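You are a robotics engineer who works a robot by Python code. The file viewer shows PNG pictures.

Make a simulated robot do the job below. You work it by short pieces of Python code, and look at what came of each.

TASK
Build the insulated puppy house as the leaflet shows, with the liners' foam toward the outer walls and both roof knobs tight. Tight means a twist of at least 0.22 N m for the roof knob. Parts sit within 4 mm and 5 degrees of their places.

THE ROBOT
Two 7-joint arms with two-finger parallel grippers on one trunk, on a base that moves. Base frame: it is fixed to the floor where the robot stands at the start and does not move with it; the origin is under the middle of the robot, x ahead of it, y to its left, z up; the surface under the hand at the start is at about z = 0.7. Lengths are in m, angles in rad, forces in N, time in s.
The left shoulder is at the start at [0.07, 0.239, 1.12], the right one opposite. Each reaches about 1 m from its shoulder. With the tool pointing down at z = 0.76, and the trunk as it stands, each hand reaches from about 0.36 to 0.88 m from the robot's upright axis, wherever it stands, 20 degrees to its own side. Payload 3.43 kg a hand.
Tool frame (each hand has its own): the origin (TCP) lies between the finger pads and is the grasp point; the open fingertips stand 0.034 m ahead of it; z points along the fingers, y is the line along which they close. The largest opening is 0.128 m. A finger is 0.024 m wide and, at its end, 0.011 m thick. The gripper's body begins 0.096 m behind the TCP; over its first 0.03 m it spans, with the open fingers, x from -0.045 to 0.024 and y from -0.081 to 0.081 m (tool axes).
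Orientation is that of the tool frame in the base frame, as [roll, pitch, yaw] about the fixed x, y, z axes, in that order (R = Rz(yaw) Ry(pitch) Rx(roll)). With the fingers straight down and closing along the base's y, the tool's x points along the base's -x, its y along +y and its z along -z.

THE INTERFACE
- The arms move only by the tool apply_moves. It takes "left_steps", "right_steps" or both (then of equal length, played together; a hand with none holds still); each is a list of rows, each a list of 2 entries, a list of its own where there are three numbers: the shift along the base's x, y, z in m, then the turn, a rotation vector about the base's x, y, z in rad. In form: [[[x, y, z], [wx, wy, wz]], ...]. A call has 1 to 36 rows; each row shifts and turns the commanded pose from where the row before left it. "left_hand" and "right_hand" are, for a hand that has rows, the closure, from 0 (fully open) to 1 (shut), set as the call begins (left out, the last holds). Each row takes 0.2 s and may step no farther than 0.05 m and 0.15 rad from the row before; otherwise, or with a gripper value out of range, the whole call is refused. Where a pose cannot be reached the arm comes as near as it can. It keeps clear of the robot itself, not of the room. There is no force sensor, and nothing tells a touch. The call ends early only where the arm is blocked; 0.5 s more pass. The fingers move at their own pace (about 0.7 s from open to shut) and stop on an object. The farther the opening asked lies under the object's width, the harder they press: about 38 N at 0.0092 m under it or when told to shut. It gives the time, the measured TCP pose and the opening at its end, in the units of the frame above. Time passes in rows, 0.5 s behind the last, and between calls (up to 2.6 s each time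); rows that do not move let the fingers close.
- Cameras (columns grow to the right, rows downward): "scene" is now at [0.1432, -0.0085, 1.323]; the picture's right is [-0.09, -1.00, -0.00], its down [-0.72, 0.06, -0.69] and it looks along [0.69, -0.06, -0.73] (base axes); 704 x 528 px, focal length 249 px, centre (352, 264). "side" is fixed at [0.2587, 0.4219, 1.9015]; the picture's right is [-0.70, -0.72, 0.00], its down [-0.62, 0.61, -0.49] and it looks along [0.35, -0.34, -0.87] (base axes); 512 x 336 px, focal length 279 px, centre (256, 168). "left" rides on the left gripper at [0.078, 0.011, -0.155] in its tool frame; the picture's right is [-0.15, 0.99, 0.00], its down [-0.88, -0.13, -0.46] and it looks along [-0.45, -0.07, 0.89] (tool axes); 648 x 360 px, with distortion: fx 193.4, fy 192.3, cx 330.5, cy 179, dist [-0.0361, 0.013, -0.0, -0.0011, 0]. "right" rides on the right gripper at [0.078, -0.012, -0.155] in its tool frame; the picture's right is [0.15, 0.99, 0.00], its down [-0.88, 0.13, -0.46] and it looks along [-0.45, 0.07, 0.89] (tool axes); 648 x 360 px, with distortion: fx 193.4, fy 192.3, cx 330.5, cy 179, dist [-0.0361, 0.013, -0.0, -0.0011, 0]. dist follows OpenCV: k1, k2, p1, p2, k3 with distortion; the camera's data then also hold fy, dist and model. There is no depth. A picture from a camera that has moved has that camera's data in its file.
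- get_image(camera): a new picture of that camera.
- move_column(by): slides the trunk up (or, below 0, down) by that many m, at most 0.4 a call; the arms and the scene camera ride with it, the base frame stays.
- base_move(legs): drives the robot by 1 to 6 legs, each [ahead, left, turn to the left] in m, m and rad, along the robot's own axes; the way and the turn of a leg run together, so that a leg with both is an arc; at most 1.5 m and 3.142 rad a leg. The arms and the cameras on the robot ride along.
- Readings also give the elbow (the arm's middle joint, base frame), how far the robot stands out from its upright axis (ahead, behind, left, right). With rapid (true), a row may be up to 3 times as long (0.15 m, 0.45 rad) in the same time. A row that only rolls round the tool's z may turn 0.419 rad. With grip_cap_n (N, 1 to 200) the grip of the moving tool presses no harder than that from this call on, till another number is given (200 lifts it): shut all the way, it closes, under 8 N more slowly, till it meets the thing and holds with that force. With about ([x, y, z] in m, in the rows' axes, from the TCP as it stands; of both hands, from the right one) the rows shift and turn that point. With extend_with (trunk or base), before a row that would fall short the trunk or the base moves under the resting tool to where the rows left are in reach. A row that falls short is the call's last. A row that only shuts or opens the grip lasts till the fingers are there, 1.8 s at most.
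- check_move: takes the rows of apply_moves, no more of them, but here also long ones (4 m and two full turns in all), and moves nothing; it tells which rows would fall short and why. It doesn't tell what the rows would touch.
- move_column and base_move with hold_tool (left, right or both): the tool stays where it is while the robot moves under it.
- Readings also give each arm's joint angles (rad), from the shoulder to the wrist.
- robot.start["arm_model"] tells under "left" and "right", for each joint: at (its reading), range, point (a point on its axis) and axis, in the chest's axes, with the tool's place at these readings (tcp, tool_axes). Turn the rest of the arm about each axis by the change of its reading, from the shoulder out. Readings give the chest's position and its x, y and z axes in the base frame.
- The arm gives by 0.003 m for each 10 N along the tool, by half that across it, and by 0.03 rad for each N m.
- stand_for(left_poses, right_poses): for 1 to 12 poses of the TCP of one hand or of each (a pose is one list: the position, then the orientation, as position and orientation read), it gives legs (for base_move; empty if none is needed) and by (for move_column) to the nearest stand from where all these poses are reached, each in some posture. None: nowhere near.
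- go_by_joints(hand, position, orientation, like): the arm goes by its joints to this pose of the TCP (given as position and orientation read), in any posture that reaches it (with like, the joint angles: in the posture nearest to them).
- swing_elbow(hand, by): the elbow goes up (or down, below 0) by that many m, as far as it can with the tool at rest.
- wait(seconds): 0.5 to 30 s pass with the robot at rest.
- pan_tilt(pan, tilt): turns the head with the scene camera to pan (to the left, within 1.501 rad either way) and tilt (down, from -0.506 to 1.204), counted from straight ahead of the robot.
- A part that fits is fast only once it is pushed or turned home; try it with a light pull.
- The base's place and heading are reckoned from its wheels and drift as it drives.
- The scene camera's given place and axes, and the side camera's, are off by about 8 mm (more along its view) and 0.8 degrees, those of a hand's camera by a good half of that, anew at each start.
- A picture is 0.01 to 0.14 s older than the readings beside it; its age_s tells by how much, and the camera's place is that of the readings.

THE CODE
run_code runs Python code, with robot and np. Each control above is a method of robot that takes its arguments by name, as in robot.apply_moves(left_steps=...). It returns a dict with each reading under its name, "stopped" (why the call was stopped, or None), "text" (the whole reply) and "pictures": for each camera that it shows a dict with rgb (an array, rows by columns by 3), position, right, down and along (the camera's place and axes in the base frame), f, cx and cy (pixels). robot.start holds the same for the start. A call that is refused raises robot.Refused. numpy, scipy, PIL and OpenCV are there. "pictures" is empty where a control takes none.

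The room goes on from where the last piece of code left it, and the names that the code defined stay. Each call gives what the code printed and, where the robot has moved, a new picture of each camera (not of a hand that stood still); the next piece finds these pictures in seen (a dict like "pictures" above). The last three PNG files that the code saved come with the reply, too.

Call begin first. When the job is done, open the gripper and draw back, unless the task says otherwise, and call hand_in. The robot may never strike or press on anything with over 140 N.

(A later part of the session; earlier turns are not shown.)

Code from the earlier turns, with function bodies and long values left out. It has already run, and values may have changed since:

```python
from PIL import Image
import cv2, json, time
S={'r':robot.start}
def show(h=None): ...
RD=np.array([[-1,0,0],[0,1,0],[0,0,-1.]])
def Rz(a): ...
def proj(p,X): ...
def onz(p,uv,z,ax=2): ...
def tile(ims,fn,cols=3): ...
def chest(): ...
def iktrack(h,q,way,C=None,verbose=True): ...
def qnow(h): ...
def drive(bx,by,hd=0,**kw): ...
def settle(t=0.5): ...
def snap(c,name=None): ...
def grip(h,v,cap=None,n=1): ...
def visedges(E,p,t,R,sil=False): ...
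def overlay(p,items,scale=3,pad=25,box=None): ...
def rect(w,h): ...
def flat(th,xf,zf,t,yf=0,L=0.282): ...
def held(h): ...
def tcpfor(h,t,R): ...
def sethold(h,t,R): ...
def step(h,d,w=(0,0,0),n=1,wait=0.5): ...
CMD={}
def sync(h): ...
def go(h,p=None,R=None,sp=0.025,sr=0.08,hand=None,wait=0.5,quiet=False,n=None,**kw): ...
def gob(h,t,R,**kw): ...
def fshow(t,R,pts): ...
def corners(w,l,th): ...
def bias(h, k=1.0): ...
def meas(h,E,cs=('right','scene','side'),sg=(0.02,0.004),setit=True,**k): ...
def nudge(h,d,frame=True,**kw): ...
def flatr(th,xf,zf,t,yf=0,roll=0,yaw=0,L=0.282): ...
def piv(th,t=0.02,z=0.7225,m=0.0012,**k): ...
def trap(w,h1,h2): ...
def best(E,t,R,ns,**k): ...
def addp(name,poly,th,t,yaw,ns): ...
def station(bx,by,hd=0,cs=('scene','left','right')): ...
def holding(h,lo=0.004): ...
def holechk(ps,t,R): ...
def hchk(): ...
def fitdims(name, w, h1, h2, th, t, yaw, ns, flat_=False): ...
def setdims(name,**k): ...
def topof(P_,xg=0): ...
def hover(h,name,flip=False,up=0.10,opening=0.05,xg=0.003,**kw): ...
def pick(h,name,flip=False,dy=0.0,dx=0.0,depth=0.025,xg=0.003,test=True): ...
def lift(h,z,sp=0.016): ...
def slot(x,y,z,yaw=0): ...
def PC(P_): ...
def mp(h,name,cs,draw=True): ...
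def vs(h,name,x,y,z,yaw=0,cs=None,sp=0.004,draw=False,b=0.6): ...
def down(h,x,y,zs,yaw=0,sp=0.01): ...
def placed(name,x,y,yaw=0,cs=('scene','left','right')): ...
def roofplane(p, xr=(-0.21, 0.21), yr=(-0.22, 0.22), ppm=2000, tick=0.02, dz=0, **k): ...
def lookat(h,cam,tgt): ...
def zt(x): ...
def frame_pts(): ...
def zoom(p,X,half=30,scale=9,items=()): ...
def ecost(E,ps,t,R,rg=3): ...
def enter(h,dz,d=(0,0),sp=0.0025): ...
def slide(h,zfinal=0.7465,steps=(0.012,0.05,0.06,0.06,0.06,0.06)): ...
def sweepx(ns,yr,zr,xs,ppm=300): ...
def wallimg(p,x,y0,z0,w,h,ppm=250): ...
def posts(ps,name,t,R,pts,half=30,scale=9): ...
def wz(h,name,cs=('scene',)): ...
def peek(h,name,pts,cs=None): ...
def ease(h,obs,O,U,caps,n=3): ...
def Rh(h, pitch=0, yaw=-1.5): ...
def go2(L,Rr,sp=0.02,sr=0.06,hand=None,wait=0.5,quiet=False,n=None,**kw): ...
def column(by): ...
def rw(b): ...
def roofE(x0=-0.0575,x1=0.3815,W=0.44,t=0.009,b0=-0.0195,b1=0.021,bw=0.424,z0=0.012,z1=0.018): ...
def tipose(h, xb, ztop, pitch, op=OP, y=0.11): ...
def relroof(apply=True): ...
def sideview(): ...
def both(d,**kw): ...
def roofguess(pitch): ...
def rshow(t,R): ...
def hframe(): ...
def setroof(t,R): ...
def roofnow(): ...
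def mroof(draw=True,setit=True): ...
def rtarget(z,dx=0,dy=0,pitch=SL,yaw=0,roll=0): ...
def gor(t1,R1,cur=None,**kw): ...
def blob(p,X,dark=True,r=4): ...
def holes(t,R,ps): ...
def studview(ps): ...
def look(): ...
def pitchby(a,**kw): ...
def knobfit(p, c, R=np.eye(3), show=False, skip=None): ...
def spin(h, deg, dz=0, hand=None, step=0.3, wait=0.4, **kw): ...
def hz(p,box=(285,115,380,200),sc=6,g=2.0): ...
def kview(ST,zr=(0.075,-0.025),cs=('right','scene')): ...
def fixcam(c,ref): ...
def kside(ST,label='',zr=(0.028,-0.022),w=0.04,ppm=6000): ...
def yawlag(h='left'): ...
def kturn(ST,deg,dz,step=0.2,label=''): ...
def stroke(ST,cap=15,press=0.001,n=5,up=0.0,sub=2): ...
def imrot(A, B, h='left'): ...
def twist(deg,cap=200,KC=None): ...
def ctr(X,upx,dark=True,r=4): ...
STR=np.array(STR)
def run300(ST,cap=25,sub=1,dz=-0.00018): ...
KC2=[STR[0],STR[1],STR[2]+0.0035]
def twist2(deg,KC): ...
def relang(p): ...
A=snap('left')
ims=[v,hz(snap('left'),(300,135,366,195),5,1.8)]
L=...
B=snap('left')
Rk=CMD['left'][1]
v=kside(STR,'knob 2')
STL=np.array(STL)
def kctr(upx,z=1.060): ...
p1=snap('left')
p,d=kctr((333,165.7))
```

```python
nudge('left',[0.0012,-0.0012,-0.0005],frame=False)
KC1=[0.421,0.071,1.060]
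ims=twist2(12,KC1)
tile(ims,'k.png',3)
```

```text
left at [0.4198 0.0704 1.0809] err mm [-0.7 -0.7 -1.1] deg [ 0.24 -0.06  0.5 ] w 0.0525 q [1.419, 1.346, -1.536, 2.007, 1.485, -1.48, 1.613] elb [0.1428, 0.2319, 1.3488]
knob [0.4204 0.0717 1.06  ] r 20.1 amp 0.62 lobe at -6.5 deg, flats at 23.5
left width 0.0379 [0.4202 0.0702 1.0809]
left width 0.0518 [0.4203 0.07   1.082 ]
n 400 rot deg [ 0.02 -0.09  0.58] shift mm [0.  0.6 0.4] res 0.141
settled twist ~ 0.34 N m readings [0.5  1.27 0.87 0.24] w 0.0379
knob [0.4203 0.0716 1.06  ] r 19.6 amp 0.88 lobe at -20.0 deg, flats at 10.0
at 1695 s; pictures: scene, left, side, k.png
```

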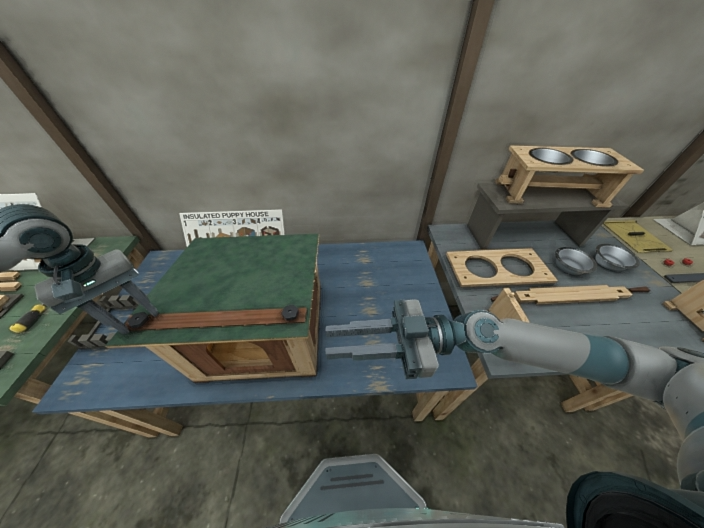

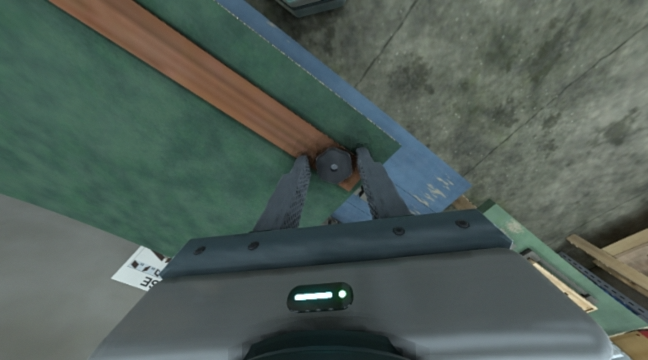

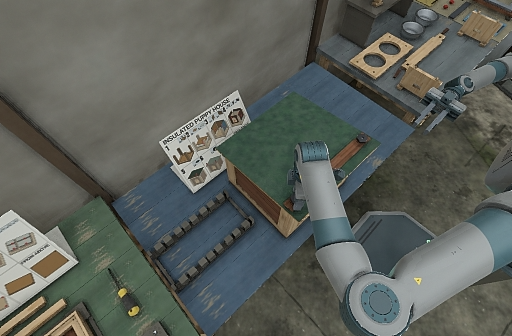

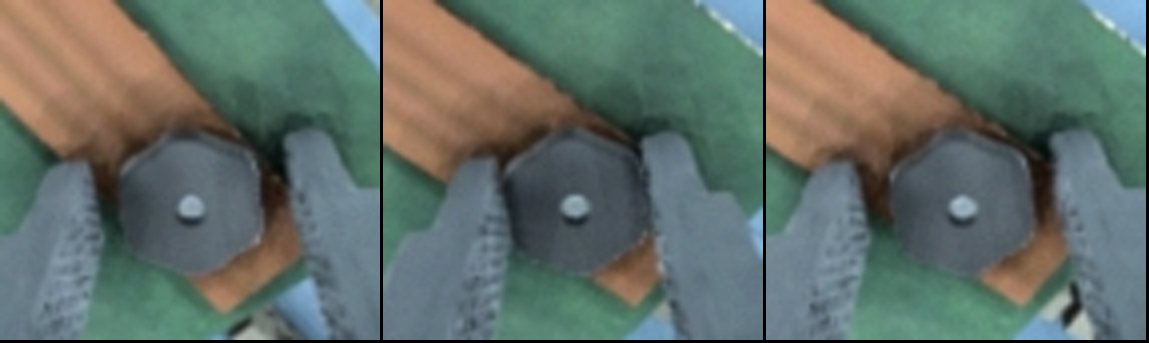

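```python
Rk=CMD['left'][1];sync('left');CMD['left']=(CMD['left'][0],Rk)
nudge('left',[0,0,0.08],frame=False,sp=0.012)
go('left',[0.36,0.06,1.22],Rz(0)@RD)
pr=snap('right');sc=snap('scene')
a=cv2.resize(sc['rgb'][215:400,90:350],None,fx=4,fy=4,interpolation=cv2.INTER_CUBIC)
b=cv2.resize(cv2.rotate(pr['rgb'][0:120,90:350],cv2.ROTATE_180),None,fx=3.5,fy=3.5,interpolation=cv2.INTER_CUBIC)
tile([a,b],'k.png',2)
pr_,Rr=lookat('right',[0.45,-0.62,1.0],[0.58,-0.28,0.93]);print(pr_,Rr)
```

```text
left at [0.4192 0.0695 1.1611] err mm [-1.1 -0.8 -0.9] deg [ 0.01 -0.15  0.24] w 0.0518 q [1.531, 1.347, -1.449, 2.018, 1.595, -1.646, 1.407] elb [0.1404, 0.2327, 1.3717]
left at [0.3598 0.059  1.2215] err mm [-0.2 -1.   1.5] deg [-0.26 -0.23  0.4 ] w 0.0518 q [1.595, 1.436, -1.337, 2.176, 1.721, -1.773, 0.759] elb [0.1038, 0.2441, 1.3847]
[ 0.5031 -0.4619  1.0418] [[-0.0674 -0.9341  0.3507]
 [-0.1764  0.3571  0.9172]
 [-0.982   0.     -0.1888]]
at 1700 s; pictures: scene, left, side
```

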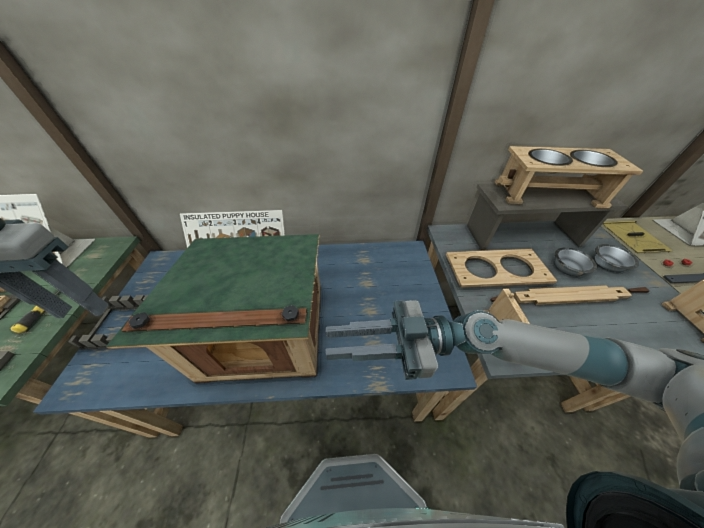

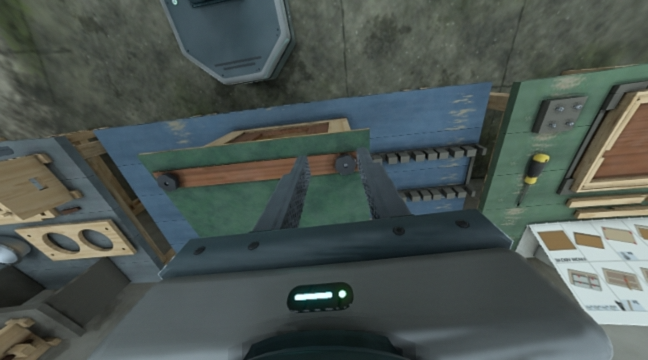

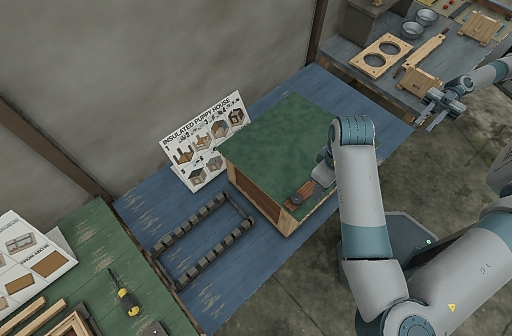

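```python
drive(-0.22,-0.40,0)
sync('left');sync('right')
column(-0.33)
sc=snap('scene');pr=snap('right')
print(proj(sc,np.array([[0.42,0.12,1.05],[0.42,-0.33,0.70]])))
Image.fromarray(sc['rgb']).save('k.png') if 'Image' in globals() else None
```

```text
base [-0.215  -0.3953 -0.3653]
chest [-0.2158 -0.3966  1.0444] [0.2071 0.0587 0.8899] [ 0.1273 -0.4041  0.8201] [-0.523, 0.417]
[[ 40.2982 155.0498]
 [313.6837 268.8462]]
at 1708 s; pictures: scene, right, left, side, k.png
```

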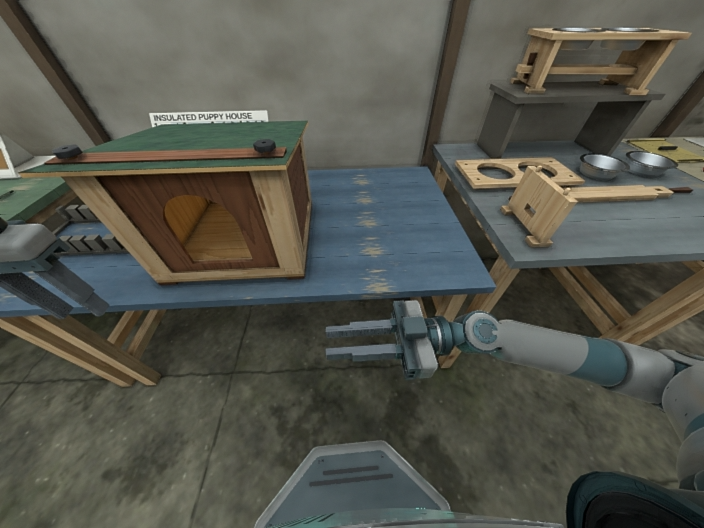

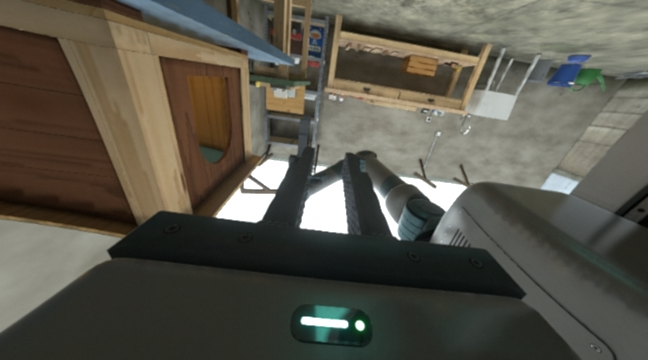

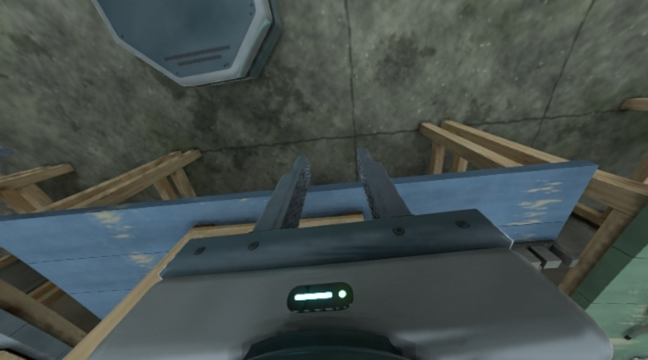

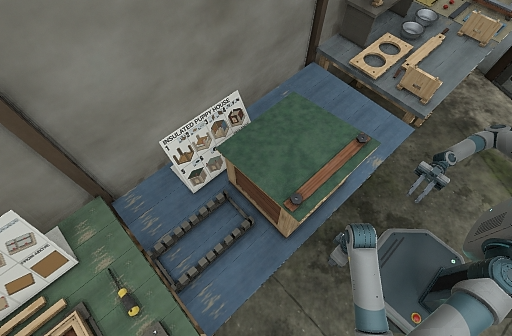

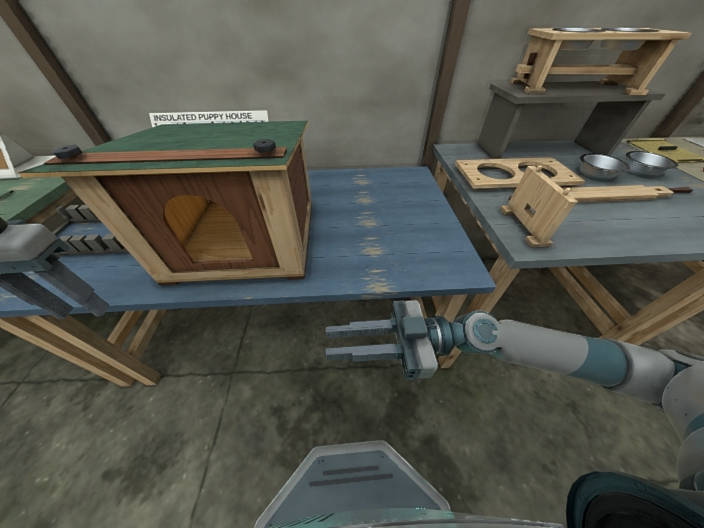

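```python
b=np.clip(cv2.resize(cv2.rotate(pr['rgb'][0:250,0:290],cv2.ROTATE_180),None,fx=3,fy=3,interpolation=cv2.INTER_CUBIC)*1.7,0,255).astype(np.uint8)
a=np.clip(cv2.resize(sc['rgb'][105:295,15:325],None,fx=2.8,fy=2.8,interpolation=cv2.INTER_CUBIC)*1.3,0,255).astype(np.uint8)
tile([a,b],'k.png',2)
column(0.25)
grip('left',0);grip('right',0);settle(1.0);show()
```

```text
chest [-0.2146 -0.3967  1.2922] [0.2063 0.0585 1.1396] [ 0.1291 -0.4046  1.0699] [-0.773, 0.167]
left width 0.128 [0.2064 0.0585 1.1396]
right width 0.1282 [ 0.1291 -0.4073  1.0701]
left [0.2103, 0.0374, 1.1404] [-3.136, 0.001, 3.103] w 0.128 q [1.588, 1.433, -1.326, 2.173, 1.724, -1.777, 0.759] elb [-0.0451, 0.2515, 1.2991]
right [0.1132, -0.4252, 1.07] [2.214, 1.564, -2.552] w 0.1282 q [0.536, 0.922, -1.133, 2.398, 2.032, -0.286, -1.155] elb [-0.029, -0.9746, 1.0562]
t 1715.9 base [-0.2302, -0.3995, -0.046] chest [-0.2299, -0.4009, 1.2922]
at 1716 s; pictures: scene, right, left, side, k.png
```

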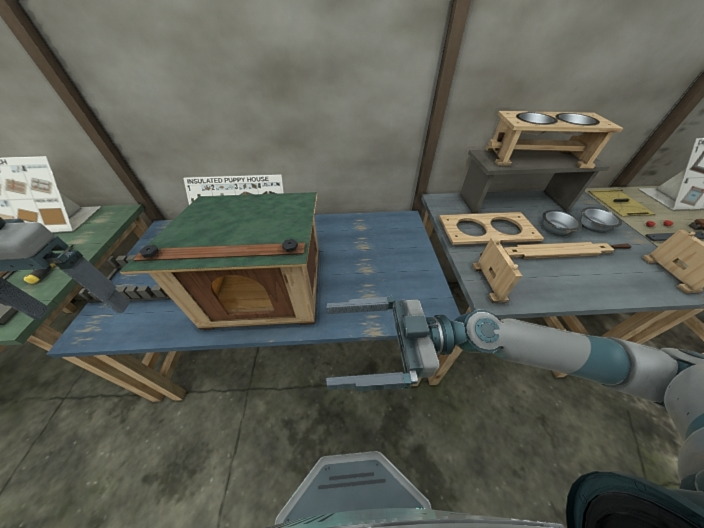

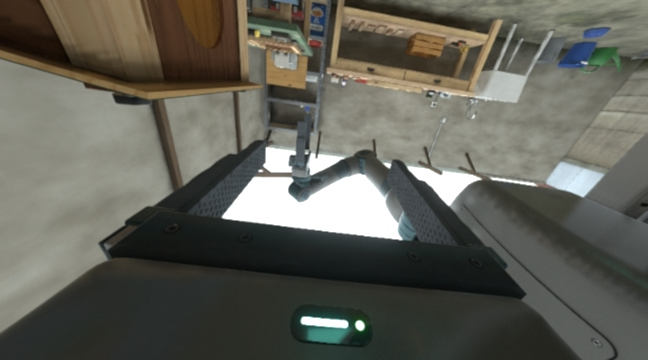

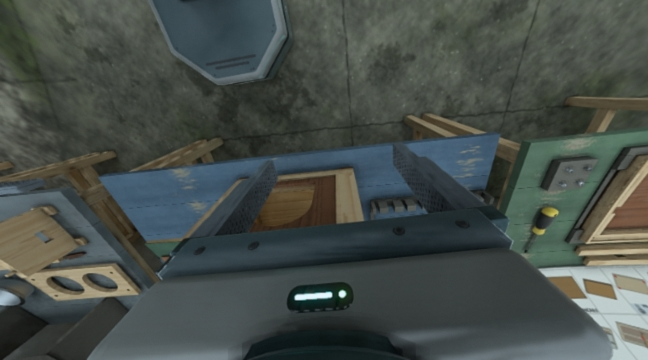

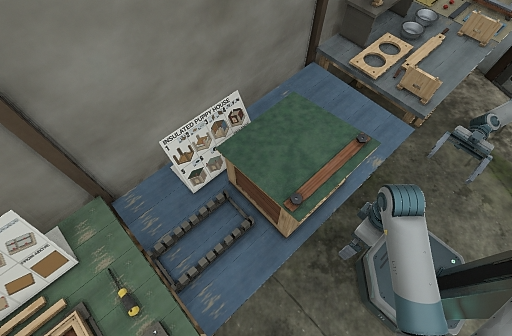

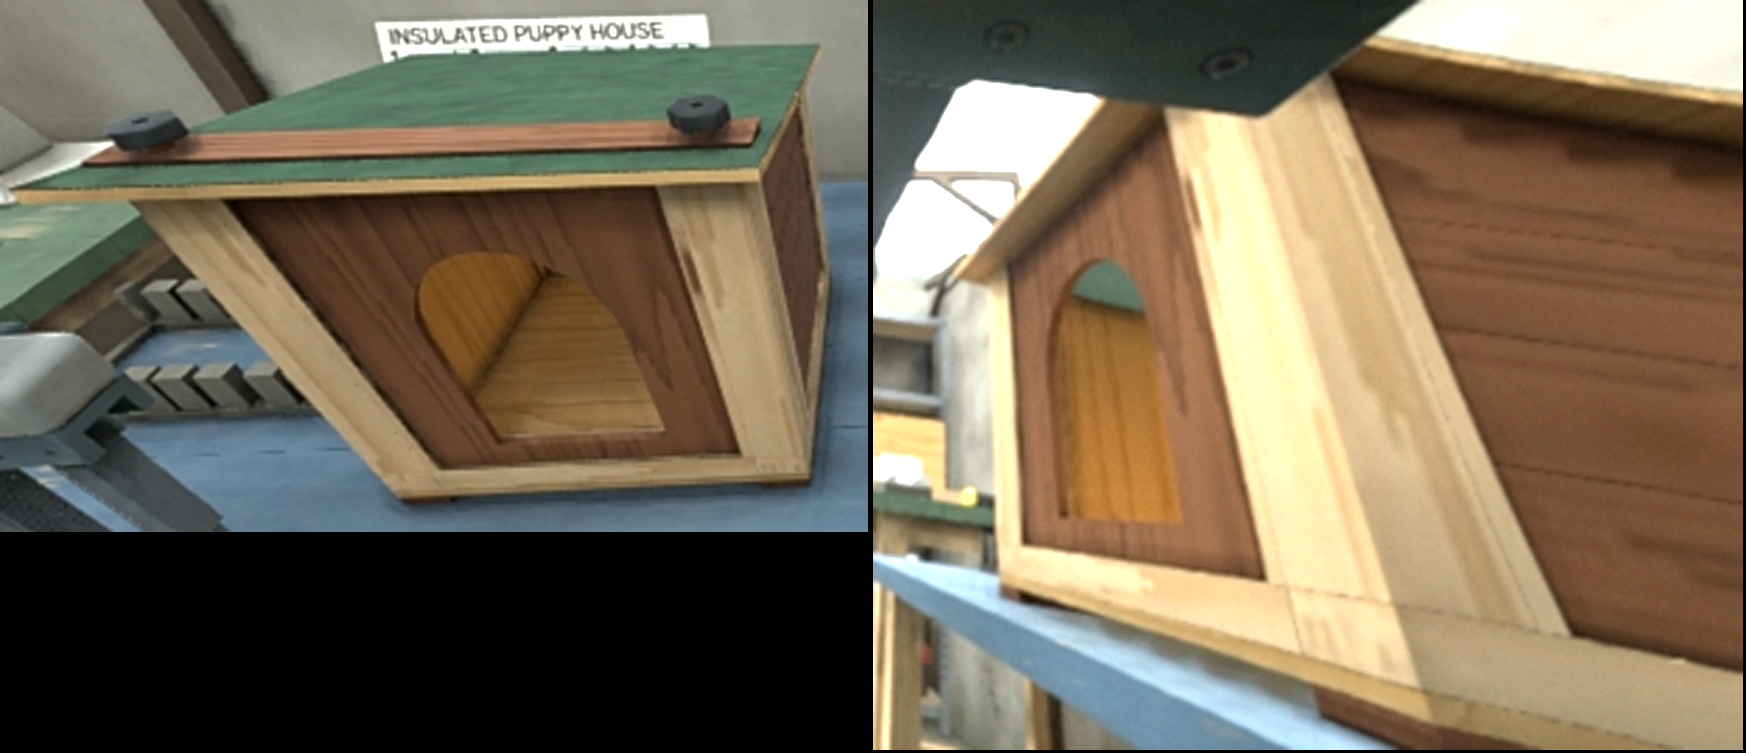

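Request:
hand_in()

```text
Handed in.
```

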